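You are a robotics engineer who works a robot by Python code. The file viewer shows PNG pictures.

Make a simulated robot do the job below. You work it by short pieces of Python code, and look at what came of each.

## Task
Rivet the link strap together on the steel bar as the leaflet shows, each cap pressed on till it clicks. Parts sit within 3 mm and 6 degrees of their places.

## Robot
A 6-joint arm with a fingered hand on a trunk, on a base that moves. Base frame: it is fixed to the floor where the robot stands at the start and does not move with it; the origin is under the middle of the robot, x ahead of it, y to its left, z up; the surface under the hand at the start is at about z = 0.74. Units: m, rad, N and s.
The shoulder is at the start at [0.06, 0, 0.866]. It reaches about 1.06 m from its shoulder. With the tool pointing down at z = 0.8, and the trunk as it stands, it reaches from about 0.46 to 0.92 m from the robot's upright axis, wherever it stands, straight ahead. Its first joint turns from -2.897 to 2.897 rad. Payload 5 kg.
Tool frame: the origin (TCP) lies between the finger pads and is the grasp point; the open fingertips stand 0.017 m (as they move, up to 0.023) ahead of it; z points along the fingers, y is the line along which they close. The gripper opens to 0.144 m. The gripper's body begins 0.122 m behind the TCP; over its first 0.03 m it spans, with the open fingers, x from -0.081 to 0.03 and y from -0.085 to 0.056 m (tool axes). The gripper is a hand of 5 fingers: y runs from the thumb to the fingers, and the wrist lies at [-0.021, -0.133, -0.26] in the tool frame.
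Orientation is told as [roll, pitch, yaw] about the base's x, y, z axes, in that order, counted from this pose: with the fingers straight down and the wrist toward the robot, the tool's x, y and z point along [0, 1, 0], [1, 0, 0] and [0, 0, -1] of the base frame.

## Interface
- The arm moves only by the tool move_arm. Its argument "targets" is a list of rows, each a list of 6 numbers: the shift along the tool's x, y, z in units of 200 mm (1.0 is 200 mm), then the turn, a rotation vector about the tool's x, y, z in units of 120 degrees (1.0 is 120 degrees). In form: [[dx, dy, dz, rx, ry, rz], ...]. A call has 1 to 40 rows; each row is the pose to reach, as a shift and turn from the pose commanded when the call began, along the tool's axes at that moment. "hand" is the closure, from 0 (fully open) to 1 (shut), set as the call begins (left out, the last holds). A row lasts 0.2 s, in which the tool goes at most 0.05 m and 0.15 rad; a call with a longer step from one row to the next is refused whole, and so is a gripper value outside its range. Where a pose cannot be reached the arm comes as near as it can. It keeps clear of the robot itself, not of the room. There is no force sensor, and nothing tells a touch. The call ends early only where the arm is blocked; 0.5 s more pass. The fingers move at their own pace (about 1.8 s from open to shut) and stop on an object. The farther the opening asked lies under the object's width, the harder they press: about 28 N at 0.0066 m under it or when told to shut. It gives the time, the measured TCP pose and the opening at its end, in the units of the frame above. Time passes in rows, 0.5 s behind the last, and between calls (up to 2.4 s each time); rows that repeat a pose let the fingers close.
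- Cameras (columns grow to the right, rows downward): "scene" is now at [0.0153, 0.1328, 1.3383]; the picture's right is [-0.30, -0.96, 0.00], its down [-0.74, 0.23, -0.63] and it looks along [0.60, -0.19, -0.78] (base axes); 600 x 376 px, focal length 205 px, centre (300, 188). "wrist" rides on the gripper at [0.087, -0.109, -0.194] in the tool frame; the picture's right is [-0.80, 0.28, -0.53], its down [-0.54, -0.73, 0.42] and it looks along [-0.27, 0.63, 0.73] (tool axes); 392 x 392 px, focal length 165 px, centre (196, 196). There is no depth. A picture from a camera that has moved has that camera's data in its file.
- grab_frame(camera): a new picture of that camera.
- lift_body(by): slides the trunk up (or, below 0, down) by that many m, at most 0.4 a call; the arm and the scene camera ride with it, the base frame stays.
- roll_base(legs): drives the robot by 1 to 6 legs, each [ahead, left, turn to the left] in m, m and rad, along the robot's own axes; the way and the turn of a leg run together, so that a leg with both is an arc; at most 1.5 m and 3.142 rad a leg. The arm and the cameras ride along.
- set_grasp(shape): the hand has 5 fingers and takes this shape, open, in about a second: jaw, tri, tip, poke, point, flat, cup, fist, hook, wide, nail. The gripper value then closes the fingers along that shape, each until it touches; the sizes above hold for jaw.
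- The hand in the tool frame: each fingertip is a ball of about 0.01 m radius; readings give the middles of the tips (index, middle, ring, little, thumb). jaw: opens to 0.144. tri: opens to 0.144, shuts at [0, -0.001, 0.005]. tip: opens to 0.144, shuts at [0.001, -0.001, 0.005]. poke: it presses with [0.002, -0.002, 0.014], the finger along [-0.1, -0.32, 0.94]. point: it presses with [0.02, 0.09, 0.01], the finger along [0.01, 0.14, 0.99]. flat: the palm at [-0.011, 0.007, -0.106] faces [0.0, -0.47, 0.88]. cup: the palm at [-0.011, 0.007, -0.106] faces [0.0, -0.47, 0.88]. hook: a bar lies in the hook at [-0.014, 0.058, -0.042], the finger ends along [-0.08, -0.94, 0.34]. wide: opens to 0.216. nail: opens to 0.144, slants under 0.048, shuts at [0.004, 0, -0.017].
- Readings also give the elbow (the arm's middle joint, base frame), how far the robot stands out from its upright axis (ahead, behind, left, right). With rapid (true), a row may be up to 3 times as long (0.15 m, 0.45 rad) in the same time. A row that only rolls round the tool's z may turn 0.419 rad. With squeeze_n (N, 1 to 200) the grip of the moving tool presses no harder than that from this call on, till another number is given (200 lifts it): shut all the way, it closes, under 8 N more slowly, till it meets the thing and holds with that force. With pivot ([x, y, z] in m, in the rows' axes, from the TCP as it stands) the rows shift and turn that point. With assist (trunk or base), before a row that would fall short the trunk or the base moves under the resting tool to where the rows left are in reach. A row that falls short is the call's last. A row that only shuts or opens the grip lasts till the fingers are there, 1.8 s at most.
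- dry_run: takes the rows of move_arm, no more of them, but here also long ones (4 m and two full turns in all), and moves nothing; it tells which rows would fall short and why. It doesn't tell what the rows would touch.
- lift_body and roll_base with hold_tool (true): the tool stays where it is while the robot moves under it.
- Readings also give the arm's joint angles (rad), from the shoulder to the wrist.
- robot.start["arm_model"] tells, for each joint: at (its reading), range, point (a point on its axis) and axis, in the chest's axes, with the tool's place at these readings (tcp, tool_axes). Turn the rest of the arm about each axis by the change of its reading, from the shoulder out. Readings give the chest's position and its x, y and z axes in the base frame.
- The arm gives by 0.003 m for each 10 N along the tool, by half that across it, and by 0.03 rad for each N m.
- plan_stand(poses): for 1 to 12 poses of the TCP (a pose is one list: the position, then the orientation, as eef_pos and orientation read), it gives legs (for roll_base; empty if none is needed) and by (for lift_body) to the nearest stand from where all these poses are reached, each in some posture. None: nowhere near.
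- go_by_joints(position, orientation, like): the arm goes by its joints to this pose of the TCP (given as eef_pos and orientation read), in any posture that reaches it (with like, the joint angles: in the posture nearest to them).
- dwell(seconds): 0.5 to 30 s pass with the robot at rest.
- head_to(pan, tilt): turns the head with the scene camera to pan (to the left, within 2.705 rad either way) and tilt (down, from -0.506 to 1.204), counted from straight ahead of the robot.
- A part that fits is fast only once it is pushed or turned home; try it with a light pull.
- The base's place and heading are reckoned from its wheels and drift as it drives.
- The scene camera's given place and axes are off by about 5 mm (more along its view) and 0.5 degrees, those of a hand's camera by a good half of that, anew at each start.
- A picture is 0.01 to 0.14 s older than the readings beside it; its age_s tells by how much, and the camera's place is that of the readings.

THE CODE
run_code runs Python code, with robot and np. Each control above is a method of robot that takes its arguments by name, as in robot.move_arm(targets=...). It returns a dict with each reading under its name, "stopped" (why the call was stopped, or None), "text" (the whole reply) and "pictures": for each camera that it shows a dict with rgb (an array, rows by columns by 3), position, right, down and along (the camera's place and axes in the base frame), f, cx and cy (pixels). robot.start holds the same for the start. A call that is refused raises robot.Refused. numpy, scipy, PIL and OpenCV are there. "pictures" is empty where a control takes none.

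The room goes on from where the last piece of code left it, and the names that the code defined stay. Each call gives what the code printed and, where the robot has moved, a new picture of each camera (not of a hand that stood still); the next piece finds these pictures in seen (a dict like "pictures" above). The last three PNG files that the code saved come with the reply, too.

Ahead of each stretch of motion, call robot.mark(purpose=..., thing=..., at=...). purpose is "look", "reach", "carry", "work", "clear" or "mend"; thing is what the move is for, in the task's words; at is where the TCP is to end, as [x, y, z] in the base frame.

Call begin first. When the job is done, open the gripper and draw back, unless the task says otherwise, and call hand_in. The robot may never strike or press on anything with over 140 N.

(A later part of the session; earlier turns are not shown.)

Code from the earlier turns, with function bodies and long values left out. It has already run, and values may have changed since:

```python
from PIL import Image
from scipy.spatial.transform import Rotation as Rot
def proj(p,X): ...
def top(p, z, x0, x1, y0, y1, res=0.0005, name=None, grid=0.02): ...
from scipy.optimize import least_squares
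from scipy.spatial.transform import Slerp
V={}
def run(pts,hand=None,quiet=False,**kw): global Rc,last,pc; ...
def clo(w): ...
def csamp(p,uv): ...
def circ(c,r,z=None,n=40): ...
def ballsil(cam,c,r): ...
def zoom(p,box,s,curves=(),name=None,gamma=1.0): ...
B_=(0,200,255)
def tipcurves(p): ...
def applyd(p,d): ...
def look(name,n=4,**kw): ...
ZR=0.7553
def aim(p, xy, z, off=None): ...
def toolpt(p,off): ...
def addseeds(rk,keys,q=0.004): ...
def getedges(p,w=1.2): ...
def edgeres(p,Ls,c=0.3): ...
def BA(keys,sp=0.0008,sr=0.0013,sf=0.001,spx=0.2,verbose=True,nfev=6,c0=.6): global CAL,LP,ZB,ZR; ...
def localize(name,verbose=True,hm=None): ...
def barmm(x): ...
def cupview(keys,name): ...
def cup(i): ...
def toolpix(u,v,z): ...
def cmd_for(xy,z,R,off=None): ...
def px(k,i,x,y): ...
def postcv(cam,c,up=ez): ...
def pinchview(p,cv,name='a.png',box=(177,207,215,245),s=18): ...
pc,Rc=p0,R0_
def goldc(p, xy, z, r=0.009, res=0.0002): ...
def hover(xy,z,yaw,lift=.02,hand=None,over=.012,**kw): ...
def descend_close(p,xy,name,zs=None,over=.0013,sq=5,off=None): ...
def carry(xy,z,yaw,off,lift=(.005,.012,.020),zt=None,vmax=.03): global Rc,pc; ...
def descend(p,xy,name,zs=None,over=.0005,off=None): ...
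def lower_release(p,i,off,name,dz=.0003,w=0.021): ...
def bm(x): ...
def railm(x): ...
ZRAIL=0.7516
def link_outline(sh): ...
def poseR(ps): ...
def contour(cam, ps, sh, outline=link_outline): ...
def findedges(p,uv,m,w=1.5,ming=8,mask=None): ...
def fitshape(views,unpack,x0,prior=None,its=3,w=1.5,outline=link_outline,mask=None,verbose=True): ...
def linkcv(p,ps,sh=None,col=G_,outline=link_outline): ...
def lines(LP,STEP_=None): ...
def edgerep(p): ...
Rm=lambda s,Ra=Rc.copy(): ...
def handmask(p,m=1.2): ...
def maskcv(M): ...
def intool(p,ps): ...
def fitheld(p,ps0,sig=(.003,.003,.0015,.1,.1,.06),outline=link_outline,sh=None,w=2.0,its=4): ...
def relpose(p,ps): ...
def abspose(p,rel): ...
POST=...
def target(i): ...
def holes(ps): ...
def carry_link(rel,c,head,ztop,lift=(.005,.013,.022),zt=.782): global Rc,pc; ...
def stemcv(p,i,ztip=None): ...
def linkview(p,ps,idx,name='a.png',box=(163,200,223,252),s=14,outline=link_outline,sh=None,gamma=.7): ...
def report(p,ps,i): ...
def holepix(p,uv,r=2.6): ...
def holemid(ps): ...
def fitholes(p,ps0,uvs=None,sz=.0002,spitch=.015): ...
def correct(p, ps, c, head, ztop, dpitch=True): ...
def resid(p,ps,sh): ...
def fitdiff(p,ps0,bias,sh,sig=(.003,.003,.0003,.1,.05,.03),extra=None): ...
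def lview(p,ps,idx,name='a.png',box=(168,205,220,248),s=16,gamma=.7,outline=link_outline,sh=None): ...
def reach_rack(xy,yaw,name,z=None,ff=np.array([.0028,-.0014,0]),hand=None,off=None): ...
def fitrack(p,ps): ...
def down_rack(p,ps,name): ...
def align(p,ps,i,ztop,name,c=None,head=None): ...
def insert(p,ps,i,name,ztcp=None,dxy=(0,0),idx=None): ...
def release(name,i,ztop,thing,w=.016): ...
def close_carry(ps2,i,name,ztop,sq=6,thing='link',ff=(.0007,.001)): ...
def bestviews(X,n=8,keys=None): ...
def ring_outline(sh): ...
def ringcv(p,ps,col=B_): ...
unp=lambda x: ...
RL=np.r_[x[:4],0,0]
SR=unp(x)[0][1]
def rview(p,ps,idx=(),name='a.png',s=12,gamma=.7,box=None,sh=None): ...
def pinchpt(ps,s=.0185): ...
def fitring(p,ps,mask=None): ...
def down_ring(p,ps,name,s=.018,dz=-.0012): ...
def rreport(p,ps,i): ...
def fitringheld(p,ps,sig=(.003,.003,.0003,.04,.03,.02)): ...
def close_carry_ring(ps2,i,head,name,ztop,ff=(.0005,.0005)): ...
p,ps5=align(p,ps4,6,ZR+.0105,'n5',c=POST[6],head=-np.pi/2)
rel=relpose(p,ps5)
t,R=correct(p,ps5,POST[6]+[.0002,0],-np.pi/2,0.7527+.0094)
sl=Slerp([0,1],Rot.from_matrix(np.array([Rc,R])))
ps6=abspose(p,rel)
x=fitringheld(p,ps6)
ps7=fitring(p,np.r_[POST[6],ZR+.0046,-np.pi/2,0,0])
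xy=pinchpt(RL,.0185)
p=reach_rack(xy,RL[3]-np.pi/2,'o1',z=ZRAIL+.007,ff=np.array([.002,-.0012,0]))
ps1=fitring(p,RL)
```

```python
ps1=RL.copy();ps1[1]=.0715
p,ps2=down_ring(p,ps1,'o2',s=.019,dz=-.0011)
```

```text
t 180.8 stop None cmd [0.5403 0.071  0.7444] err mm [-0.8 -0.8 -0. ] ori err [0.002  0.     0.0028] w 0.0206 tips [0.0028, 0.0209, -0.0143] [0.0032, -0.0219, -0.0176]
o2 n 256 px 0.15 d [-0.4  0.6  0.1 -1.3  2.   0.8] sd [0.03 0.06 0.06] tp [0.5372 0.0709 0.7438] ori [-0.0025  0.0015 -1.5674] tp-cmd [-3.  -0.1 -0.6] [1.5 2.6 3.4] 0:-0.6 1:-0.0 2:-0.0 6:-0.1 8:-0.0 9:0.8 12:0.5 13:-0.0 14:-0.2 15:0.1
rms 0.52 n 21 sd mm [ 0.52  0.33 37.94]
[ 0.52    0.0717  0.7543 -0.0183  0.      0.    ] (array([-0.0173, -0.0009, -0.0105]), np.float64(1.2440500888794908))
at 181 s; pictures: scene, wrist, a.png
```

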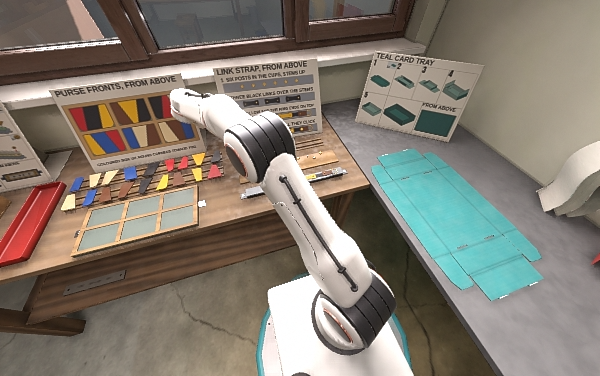

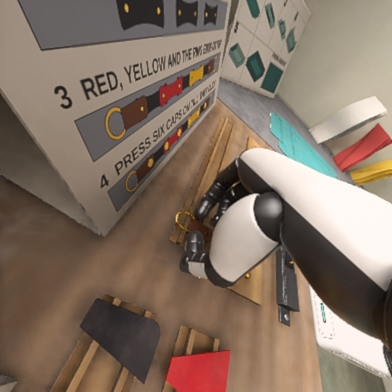

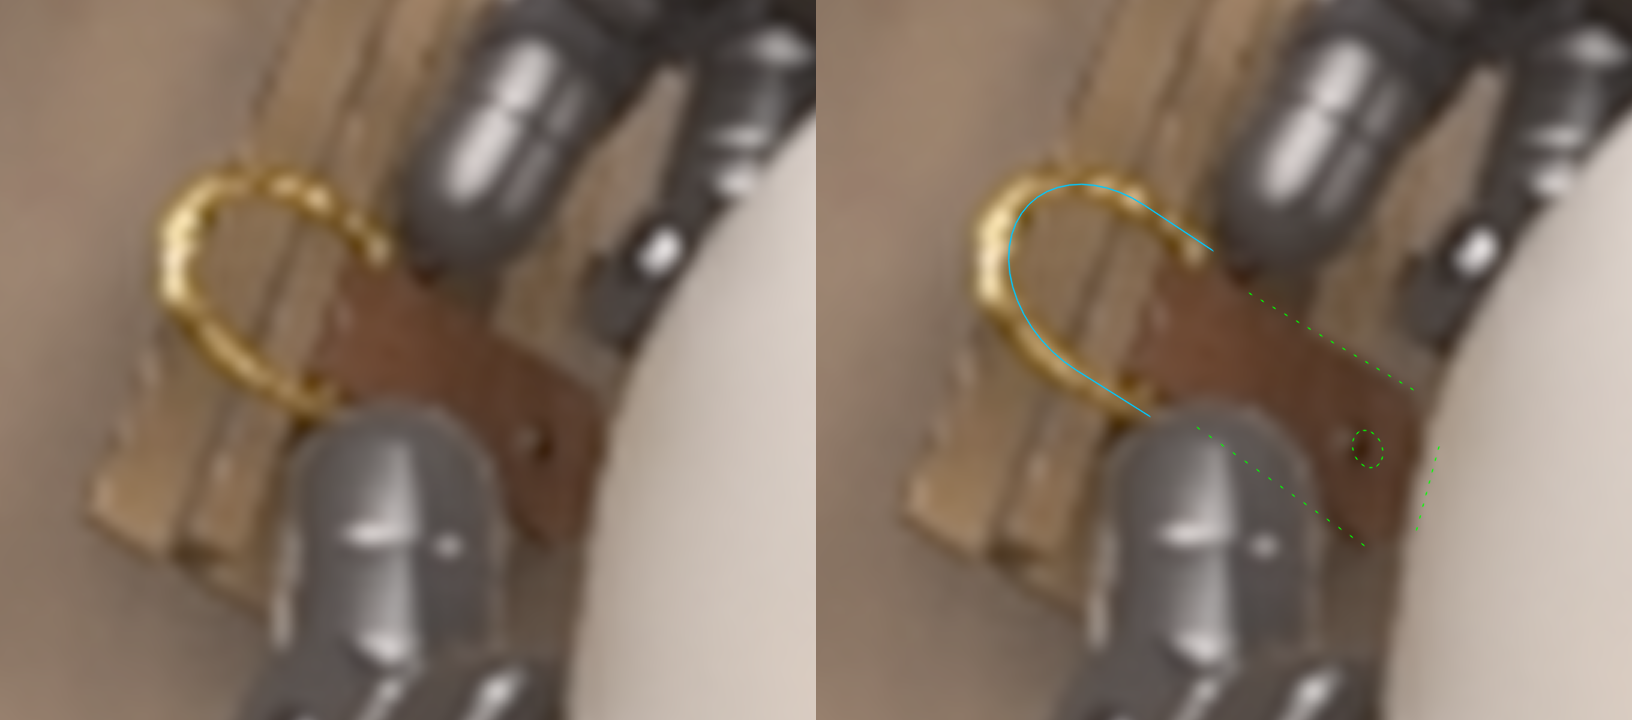

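```python
RG=dict(c=.0378,a=.0135,b=.0116,z=-.0003)
def ringline(ps,g=None):
    g=g or RG;a=np.linspace(-np.pi/2,np.pi/2,21);s=np.linspace(.031,g['c'],4,endpoint=False)
    L=np.r_[np.stack([s,-g['b']+0*s],1),np.stack([g['c']+g['a']*np.cos(a),g['b']*np.sin(a)],1),np.stack([s[::-1],g['b']+0*s],1)]
    return np.c_[L,np.full(len(L),g['z'])]@poseR(ps).T+ps[:3]
def ringn(p,ps,g=None):
    uv=proj(p,ringline(ps,g));t=np.gradient(uv,axis=0);m=np.stack([-t[:,1],t[:,0]],1);return uv,m/np.linalg.norm(m,axis=1,keepdims=True)
def ringobs(p,ps,mask,g=None):
    uv,m=ringn(p,ps,g);s=np.arange(-3,3.01,.2)
    c=csamp(p,uv[:,None,:]+s[None,:,None]*m[:,None,:]).astype(float)
    bg=c[:,:2].mean(1)[:,None]*(1-(s+3)/6)[None,:,None]+c[:,-2:].mean(1)[:,None]*((s+3)/6)[None,:,None]
    d=c-bg;w=np.clip(d[...,0]+d[...,1]-1.3*d[...,2],0,None);pk=w.max(1);w=np.clip(w-.35*pk[:,None],0,None)+1e-9
    e=uv+m*((w*s).sum(1)/w.sum(1))[:,None];ok=pk>25
    for k in(-2,0,2):
        ui=np.clip((uv+m*k).astype(int),0,391);ok&=mask[ui[:,1],ui[:,0]]==0
    return e,ok
def fitR(p,ps0,sig=(.003,.003,.0002,.1,.02,.01),mask=None,hole=None,edges=True):
    mask=handmask(p) if mask is None else mask;x=ps0.copy()
    for it in range(4):
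        uv,m,kind=contour(p,x,SR,ring_outline);e,ok,gm=findedges(p,uv,m,1.5,mask=mask);wt=np.clip(gm/25,.2,1)*(1 if edges else 0)
        e2,ok2=ringobs(p,x,mask)
        def f(x):
            uv,m,_=contour(p,x,SR,ring_outline);d=((e-uv)*m).sum(1)[ok];u2,m2=ringn(p,x);d2=((e2-u2)*m2).sum(1)[ok2]
            rb=lambda d:np.sign(d)*np.sqrt(np.log1p((d/.3)**2))
            out=[rb(d)*wt[ok],rb(d2)*.8,(x-ps0)/np.array(sig)]
            if hole is not None: out.append((proj(p,x[:3]-poseR(x)[:,2]*.0008)-hole)/.1)
            return np.concatenate(out)
        s=least_squares(f,x,x_scale=1e-3);x=s.x
    print('n',ok.sum(),ok2.sum(),'rms',np.sqrt(np.mean(s.fun**2)).round(2));return x
# calibrate the ring's centre line on the left ring end at rest
vs=[V[k] for k in ['j1','i2','i1','a3','a4','a6','a8','a2']];g=dict(RG)
for it in range(3):
    O=[(q,)+ringobs(q,RL,q['hm'],g) for q in vs]
    def f(x):
        g=dict(c=x[0],a=x[1],b=x[2],z=x[3]);o=[]
        for q,e,ok in O: u,m=ringn(q,RL,g);o.append(((e-u)*m).sum(1)[ok])
        return np.concatenate(o)
    s=least_squares(f,list(g.values()),x_scale=1e-3,loss='soft_l1',f_scale=.3);g=dict(zip(g,s.x))
print(g,np.std(s.fun));RG=g
def ringcv(p,ps,col=B_): return [(proj(p,ringline(ps)),col)]
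ps2=fitR(p,RL,sig=(.003,.003,1e-5,.1,1e-4,1e-4));print(ps2,intool(p,ps2));rview(p,ps2)
x=fitR(V['n7'],ps7,sig=(.003,.003,1e-5,.1,1e-4,1e-4));rreport(V['n7'],x,6);rview(V['n7'],x,(6,),'b.png');
```

```text
{'c': np.float64(0.03769258896421455), 'a': np.float64(0.01292139137955105), 'b': np.float64(0.011435328621303933), 'z': np.float64(0.0006109836534366986)} 0.21845547831497594
n 24 27 rms 0.74
[ 0.5222  0.0717  0.7543  0.0037 -0.     -0.    ] (array([-0.0151, -0.0009, -0.0105]), np.float64(-0.01721565228607361))
n 38 6 rms 0.88
ring end [ 0.3409 -0.1929  0.7613 -1.5768  0.     -0.    ] in tool (array([ 0.0219, -0.0027, -0.0088]), np.float64(177.38990752646842)) hole-stem mm [-0.18 -1.63  4.6 ]
at 181 s; pictures: a.png, b.png
```

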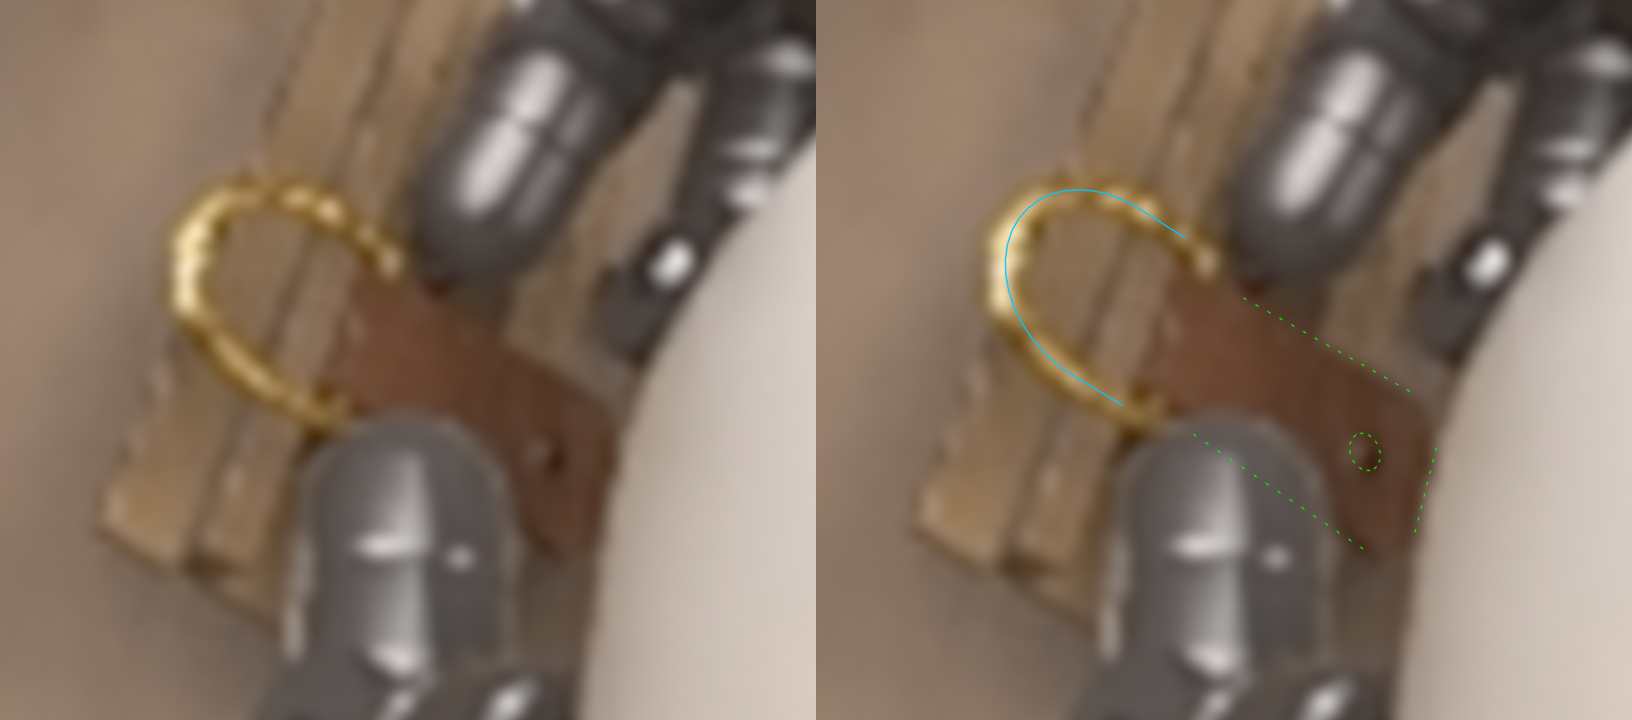

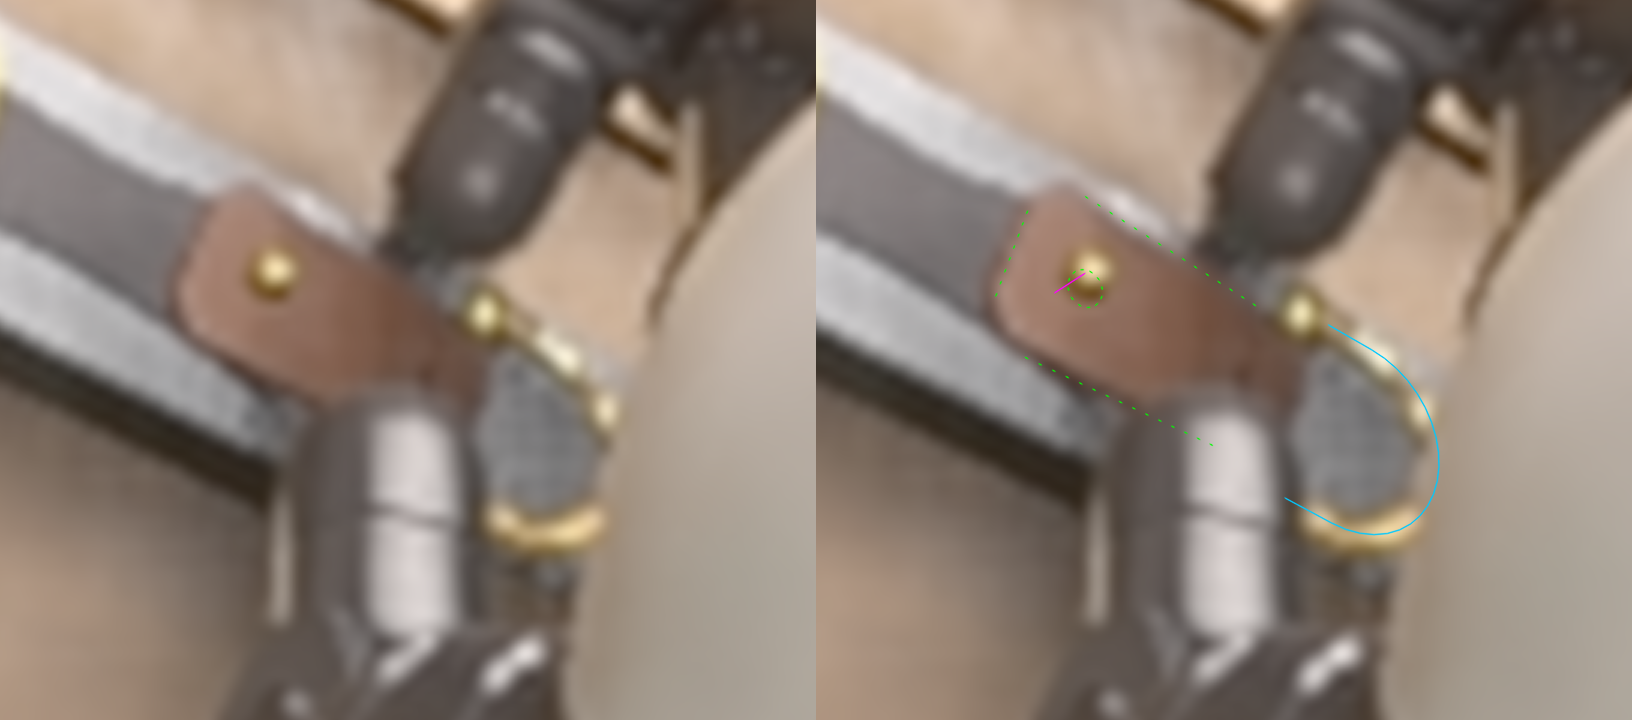

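```python
def fitringheld(p,ps,sig=(.003,.003,.0003,.06,.02,.02)): return fitR(p,ps,sig=sig)
p,ps4=close_carry_ring(ps2,1,np.pi/2,'o',ZR+.0155)
```

```text
t 182.1 stop None cmd [0.5403 0.071  0.7444] err mm [-2.2 -1.3  0.9] ori err [0.002  0.     0.0028] w 0.0113 tips [0.0052, 0.0151, -0.0165] [0.0047, -0.0183, -0.0181]
n 13 26 rms 0.4
[ 0.5241  0.0738  0.7542 -0.0335  0.0233 -0.0014] (array([-0.0132, -0.003 , -0.0094]), np.float64(2.1324494467883865))
t 187.1 stop None cmd [0.3438 0.0471 0.7627] err mm [-0.3 -1.9  0.2] ori err [ 0.0059  0.0022 -0.0012] w 0.0098 tips [0.0039, 0.0154, -0.0146] [0.0046, -0.0181, -0.0177]
o4 n 365 px 0.07 d [-0.9  0.1 -0.4  0.6 -0.6 -1.6] sd [0.08 0.06 0.12] tp [0.3436 0.0454 0.7623] ori [0.0043 0.0008 0.0354] tp-cmd [-0.1 -1.7 -0.4] [ 4.3  1.  -1.9] 0:0.2 1:-0.2 2:0.2 4:0.1 5:0.1 6:-0.1 7:0.1 8:-0.1 9:-0.1 10:-0.2 11:-0.1 12:0.1 14:0.2
n 16 29 rms 0.61
ring end [ 0.3411  0.0321  0.7717  1.5689  0.0236 -0.0077] in tool (array([-0.0132, -0.003 , -0.0094]), np.float64(2.132449446788401)) hole-stem mm [ 0.34 -1.24 15.02]
ring end [ 0.3401  0.0316  0.7717  1.5331  0.0113 -0.0179] in tool (array([-0.0136, -0.004 , -0.0094]), np.float64(4.184615144183999)) hole-stem mm [-0.7  -1.67 15.03]
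at 187 s; pictures: scene, wrist, a.png, b.png
```

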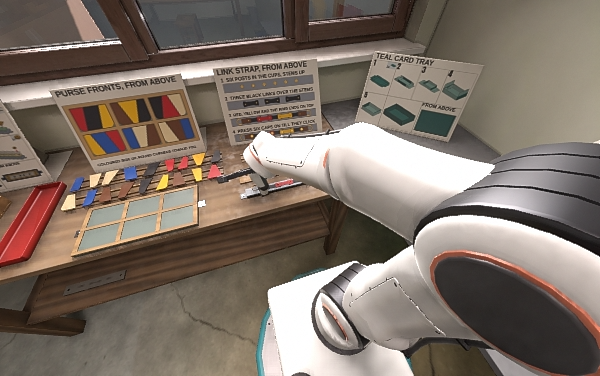

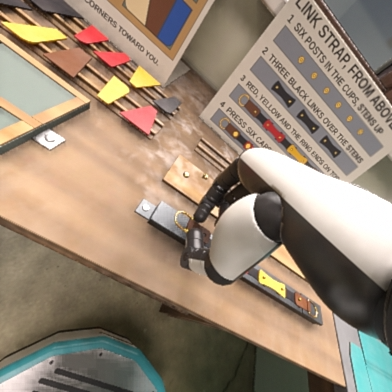

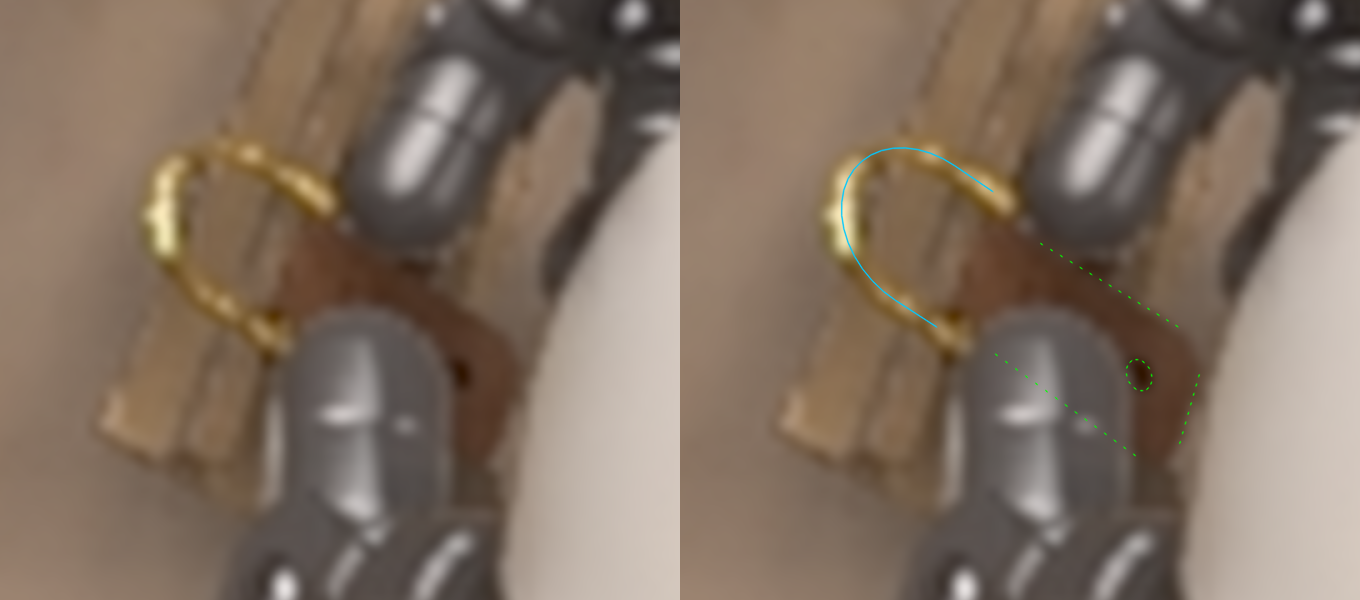

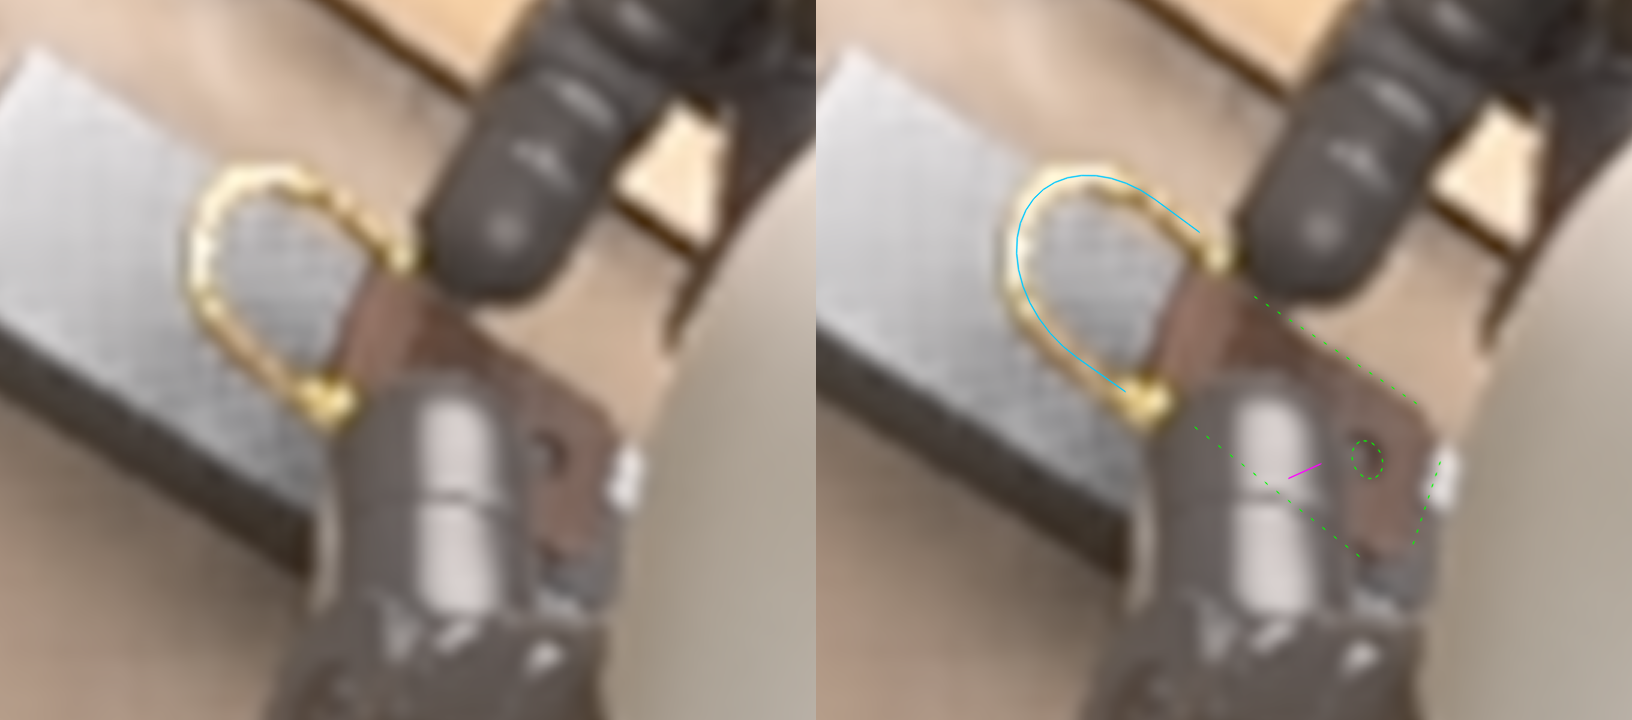

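```python
c=proj(p,ps4[:3]+poseR(ps4)[:,0]*.02);o=np.array([int(c[0])-34,int(c[1])-30]);print(o+np.array([545,455])/12,proj(p,ps4[:3]))
hp=o+np.array([543,456])/12
x=fitR(p,ps4,sig=(.003,.003,.0005,.06,.03,.05),hole=hp);rreport(p,x,1)
im=rview(p,x,(1,),'b.png')
Image.fromarray(np.hstack([zoom(V[k],(194,222,214,244),36,[],gamma=.6) for k in ['o3','o4']])).save('a.png')
ps4b=x
```

```text
[204.4167 234.9167] [204.9537 235.3007]
n 15 29 rms 0.66
ring end [ 0.3403  0.0323  0.7716  1.5701  0.0141 -0.0684] in tool (array([-0.0129, -0.0038, -0.0093]), np.float64(2.05927030651626)) hole-stem mm [-0.49 -0.98 14.91]
at 187 s; pictures: b.png, a.png
```

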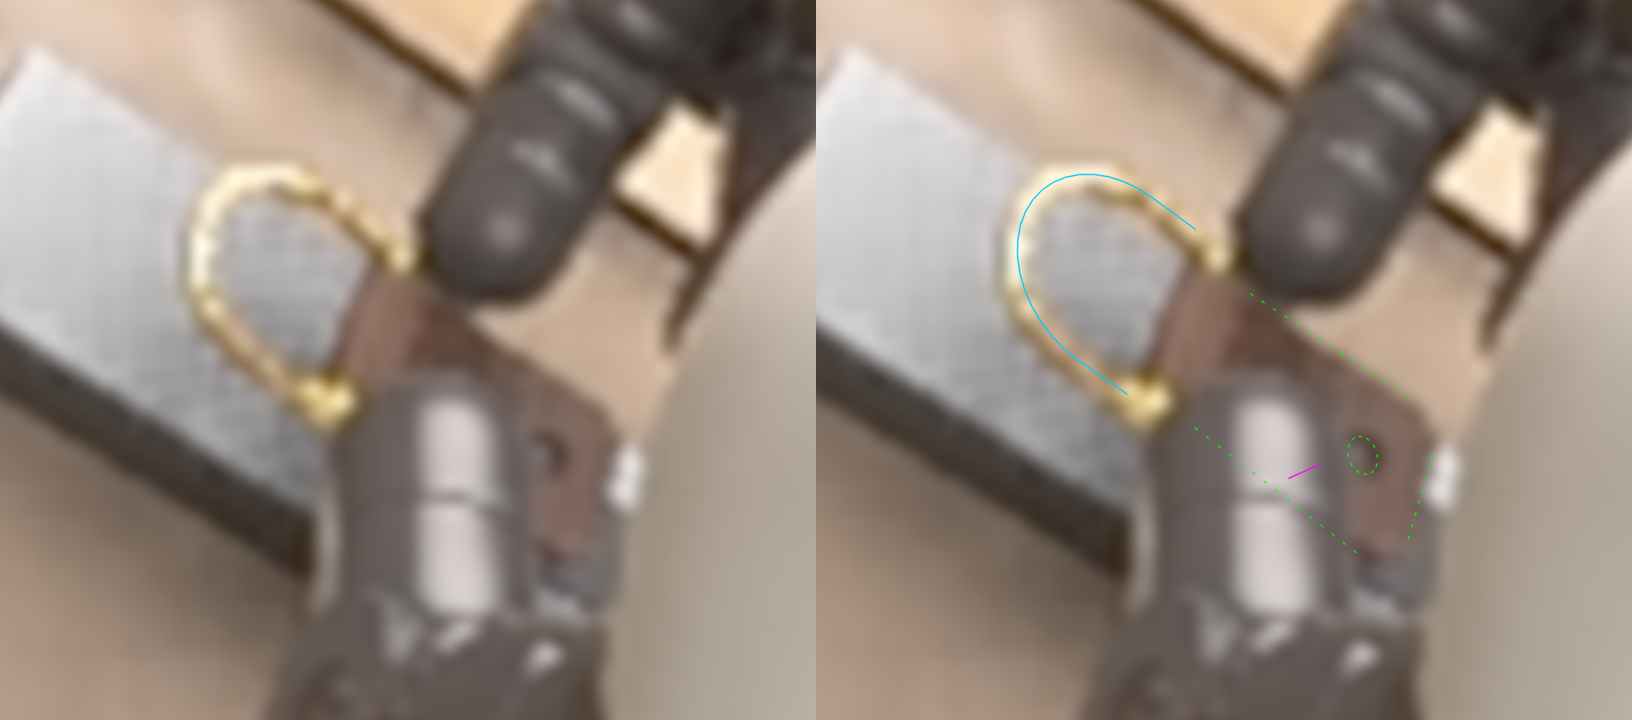

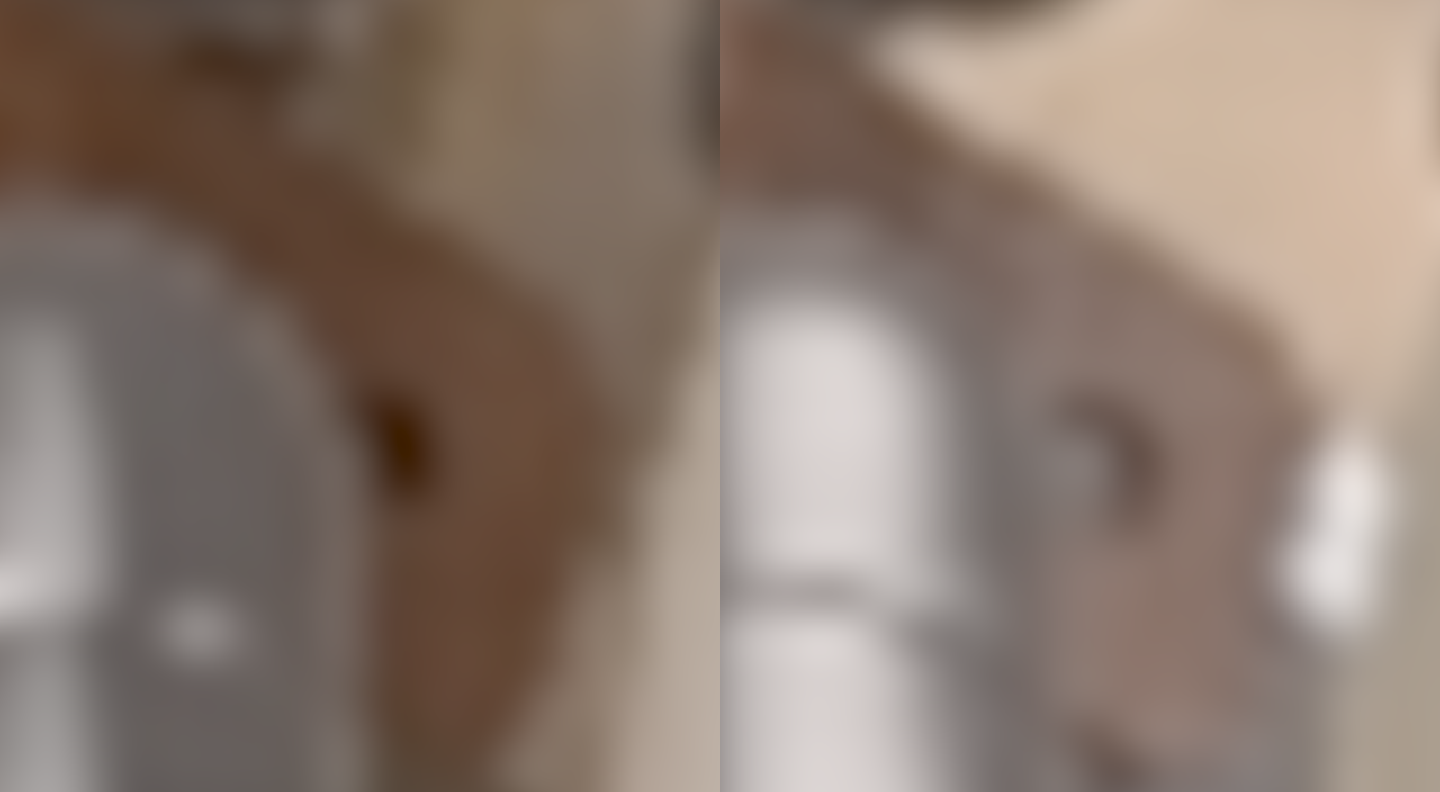

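```python
ps4=ps4b.copy();ps4[:3]+=[.00035,-.00033,-.0006];ps4[3]=1.562;ps4[5]=-.035
p,ps5=align(p,ps4,1,ZR+.0108,'o5',c=POST[1]+[0,-.0003],head=np.pi/2)
rreport(p,ps5,1);x=fitringheld(p,ps5);rreport(p,x,1);rview(p,ps5,(1,),'b.png');
Image.fromarray(np.hstack([zoom(V[k],(194,222,214,244),36,stemcv(V[k],1,ZR+.009),gamma=.6) for k in ['o4','o5']])).save('a.png')
```

```text
t 187.9 stop None cmd [0.3438 0.0481 0.7592] err mm [-1.  -0.8  1.1] ori err [ 0.0038  0.0042 -0.002 ] w 0.0098 tips [0.0039, 0.0154, -0.0146] [0.0046, -0.0181, -0.0177]
o5 n 365 px 0.07 d [-1.4  1.6  0.6  0.5 -0.3  1.5] sd [0.08 0.06 0.12] tp [0.3435 0.047  0.7588] ori [0.0031 0.0015 0.0447] tp-cmd [-0.3 -1.1 -0.4] [ 3.   1.6 -1.4] 0:0.1 1:-0.2 2:0.2 4:0.1 5:0.1 6:-0.1 7:0.0 8:0.0 9:-0.1 10:-0.2 11:0.1 12:0.1 14:0.2
ring end [ 0.3407  0.0336  0.7675  1.5713  0.0148 -0.0337] in tool (array([-0.0133, -0.0035, -0.0087]), np.float64(2.527542841463007)) hole-stem mm [-0.13  0.27 10.8 ]
n 15 29 rms 0.59
ring end [ 0.3405  0.0333  0.7675  1.559   0.007  -0.0406] in tool (array([-0.0135, -0.0036, -0.0087]), np.float64(3.228085675575169)) hole-stem mm [-0.25  0.04 10.81]
at 188 s; pictures: scene, wrist, b.png, a.png
```

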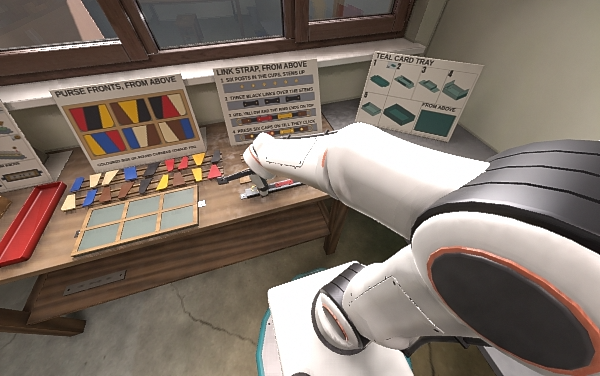

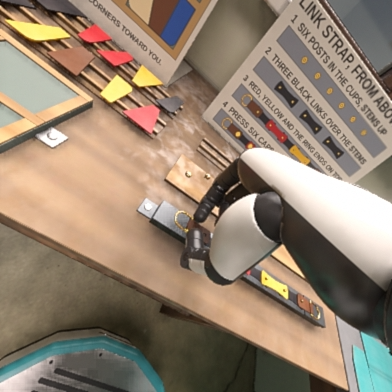

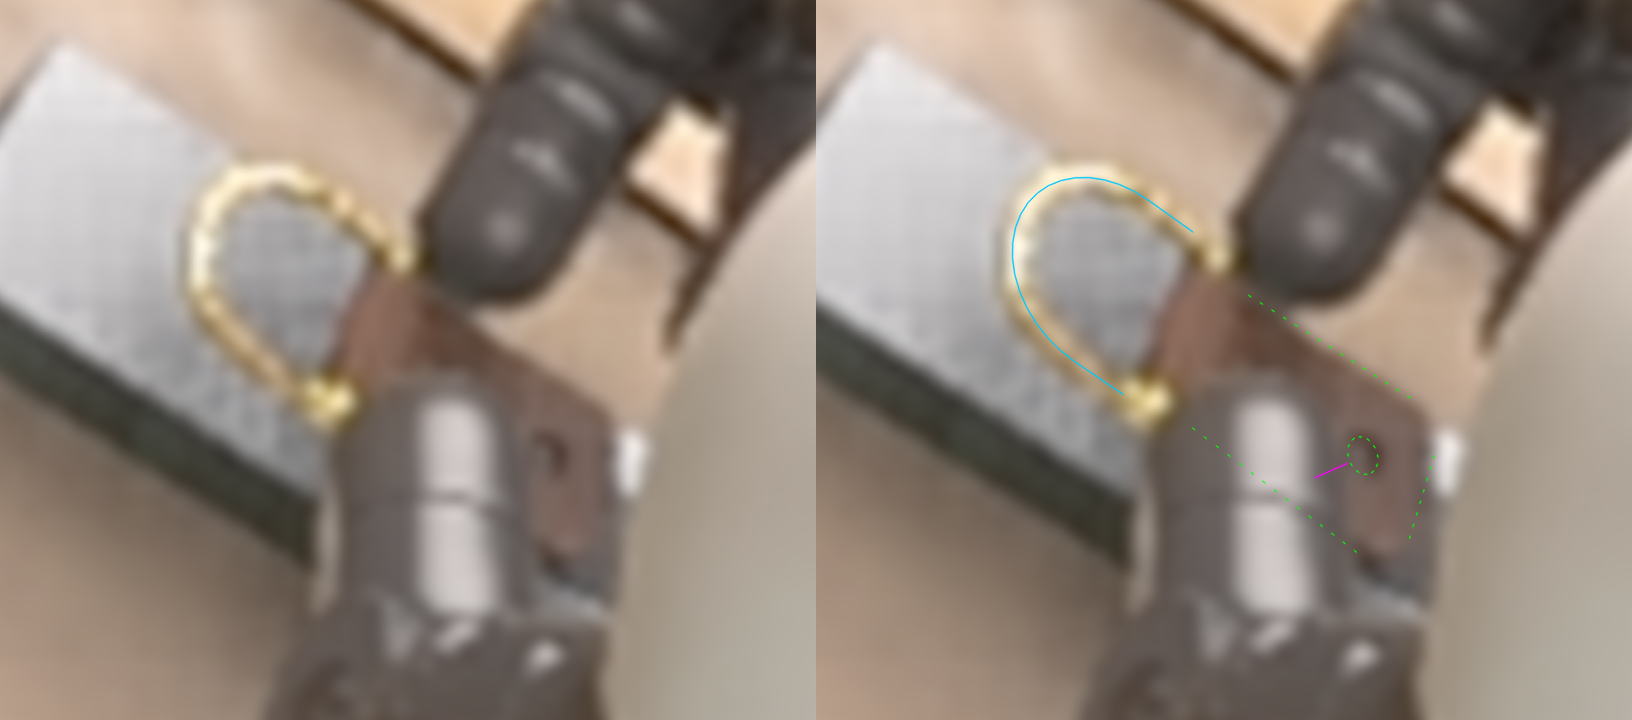

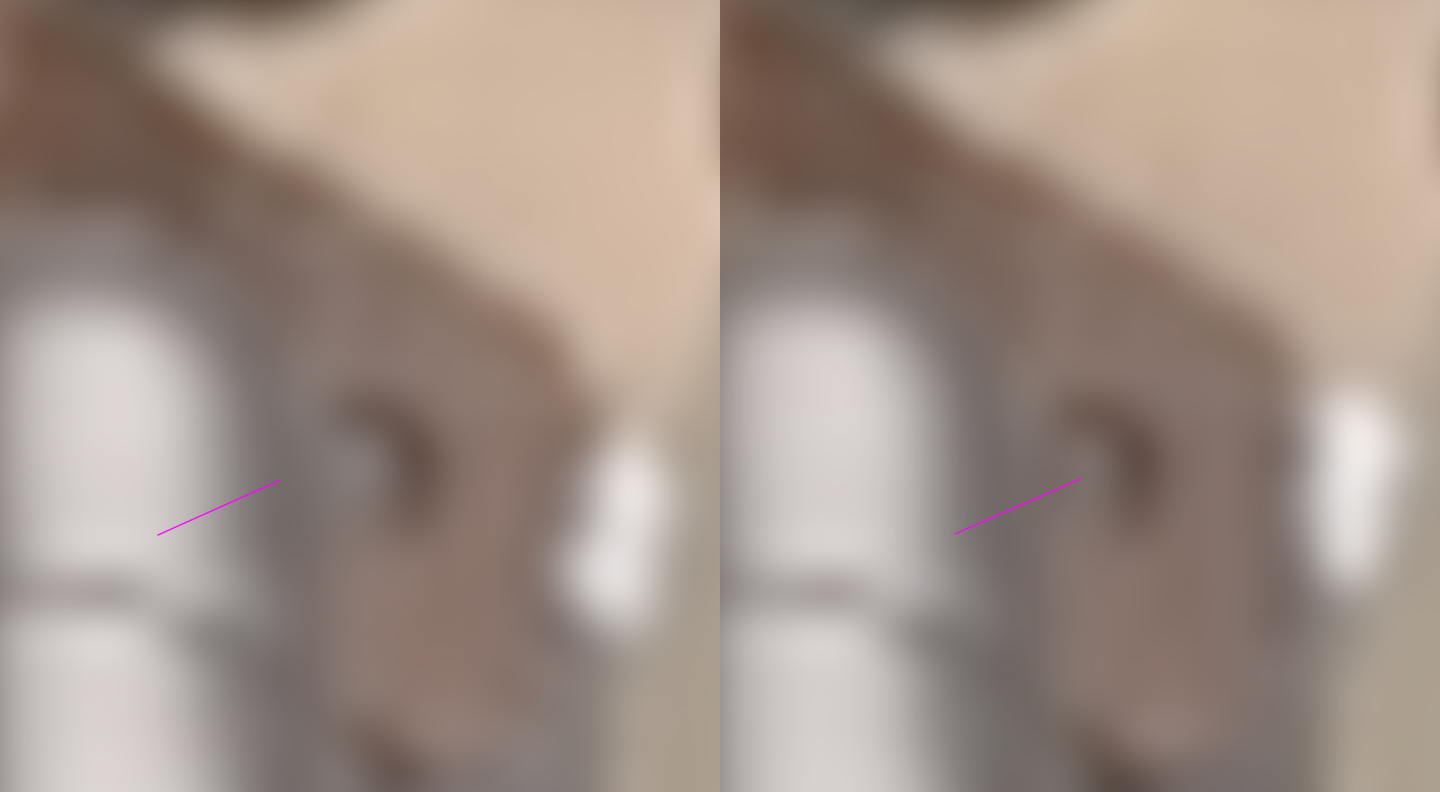

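```python
p,ps6=insert(p,ps5,1,'o6',ztcp=p['tp'][2]-.0032,dxy=(.0003,-.0002))
rreport(p,ps6,1);x=fitringheld(p,ps6);rreport(p,x,1);rview(p,ps6,(1,),'b.png');
```

```text
t 188.9 stop None cmd [0.3441 0.0479 0.756 ] err mm [-1.1 -1.7  1.4] ori err [ 0.0039  0.0032 -0.001 ] w 0.0098 tips [0.0039, 0.0154, -0.0146] [0.0046, -0.0181, -0.0177]
o6 n 368 px 0.07 d [ 0.9 -0.8  0.6 -0.7 -0.6  1. ] sd [0.08 0.06 0.12] tp [0.3437 0.047  0.756 ] ori [0.0039 0.0023 0.0438] tp-cmd [-0.4 -0.9 -0. ] [ 3.8  2.5 -2.2] 0:0.1 1:-0.2 2:0.1 4:0.1 5:0.1 6:-0.1 7:0.1 8:-0.0 9:-0.0 10:-0.2 11:-0.0 12:0.1 14:0.2
ring end [ 0.3409  0.0336  0.7647  1.5704  0.0156 -0.0345] in tool (array([-0.0133, -0.0035, -0.0087]), np.float64(2.527542841462983)) hole-stem mm [0.06 0.3  8.01]
n 15 29 rms 0.65
ring end [ 0.3405  0.0335  0.7646  1.5571  0.0063 -0.0495] in tool (array([-0.0133, -0.0038, -0.0087]), np.float64(3.286145292118188)) hole-stem mm [-0.3   0.2   7.98]
at 189 s; pictures: scene, wrist, b.png
```

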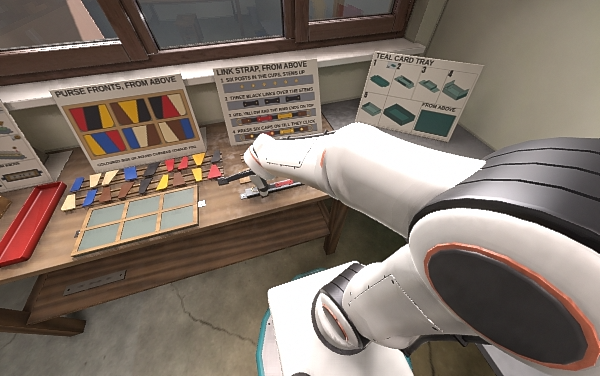

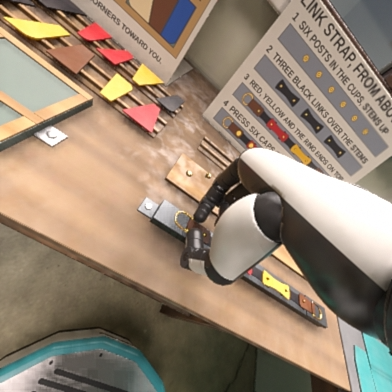

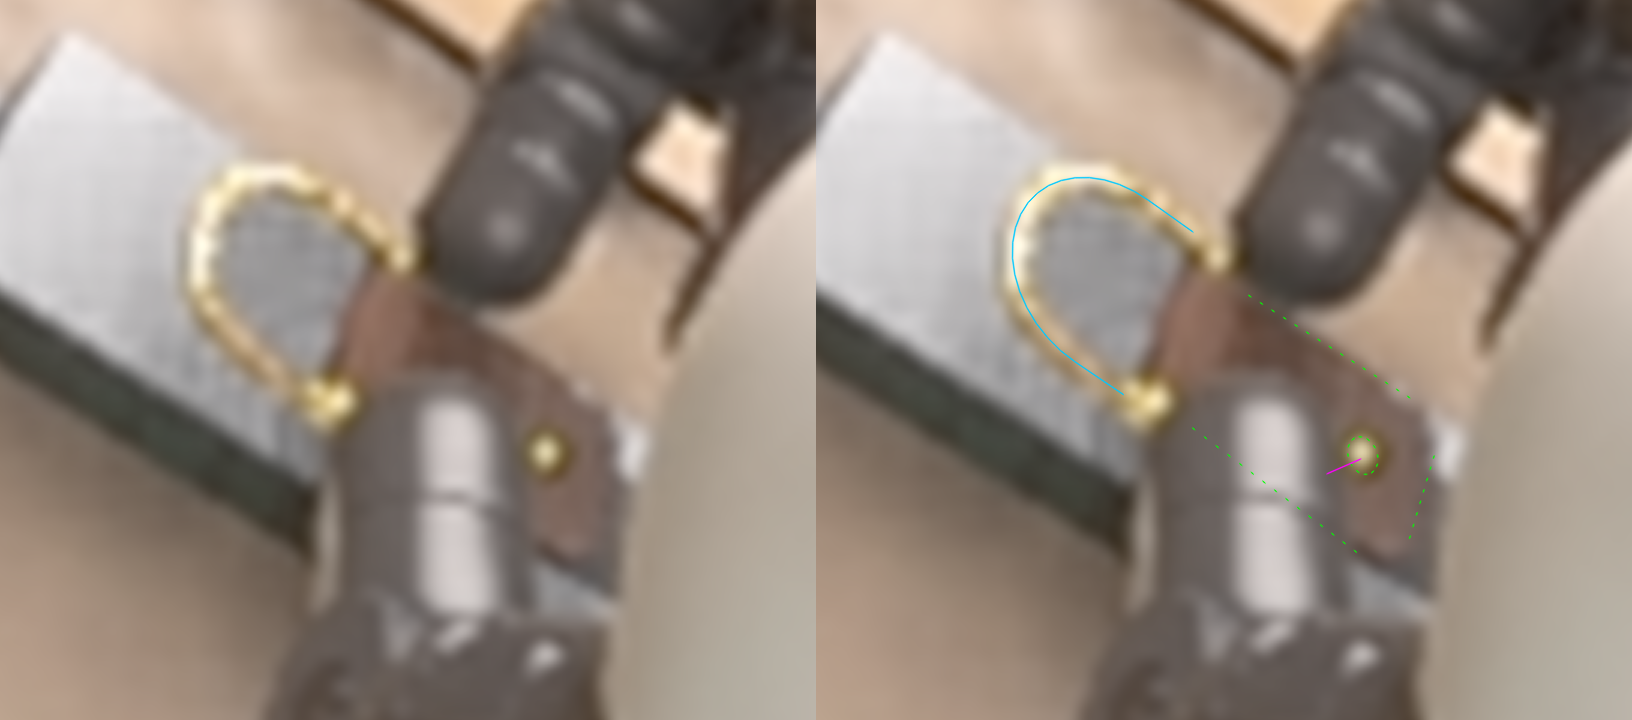

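```python
rel=relpose(p,ps6)
run([(pc+[0,0,-.0016],Rc),(pc+[0,0,-.0031],Rc)])
robot.mark(purpose='clear',thing='ring end',at=[float(v) for v in pc+[0,0,.018]])
run([(pc,Rc)],hand=clo(.021))
p=look('o7',n=8);ps7=fitR(p,np.r_[POST[1],ZR+.0046,np.pi/2,0,0],sig=(.003,.003,1e-5,.1,1e-4,1e-4));rreport(p,ps7,1);rview(p,ps7,(1,),'b.png');
top(p,ZR+.004,.315,.367,-.28,.11,.00022,'a.png',.02);
```

```text
t 189.8 stop None cmd [0.3441 0.0479 0.7529] err mm [-0.9 -2.   0.7] ori err [ 0.0039  0.0032 -0.001 ] w 0.0098 tips [0.0039, 0.0154, -0.0146] [0.0046, -0.0181, -0.0177]
t 191.3 stop None cmd [0.3441 0.0479 0.7529] err mm [-0.8 -1.9  0.7] ori err [ 0.0039  0.0032 -0.001 ] w 0.0204 tips [0.0038, 0.0213, -0.0151] [0.0029, -0.0221, -0.018]
o7 n 367 px 0.07 d [-0.7  0.2 -0.7  1.6 -0.3  0.4] sd [0.09 0.06 0.12] tp [0.3435 0.0475 0.7532] ori [0.0037 0.0015 0.044 ] tp-cmd [-0.6 -0.4  0.2] [ 3.7  1.7 -2.1] 0:0.1 1:-0.2 2:0.1 4:0.2 5:0.1 6:-0.2 7:0.1 8:-0.1 9:-0.1 10:-0.1 11:-0.0 12:0.1 14:0.2
n 20 27 rms 0.49
ring end [ 0.3396  0.0342  0.7613  1.5237 -0.     -0.    ] in tool (array([-0.0131, -0.0045, -0.0081]), np.float64(5.2181808908582274)) hole-stem mm [-1.21  0.9   4.6 ]
at 191 s; pictures: scene, wrist, b.png, a.png
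```

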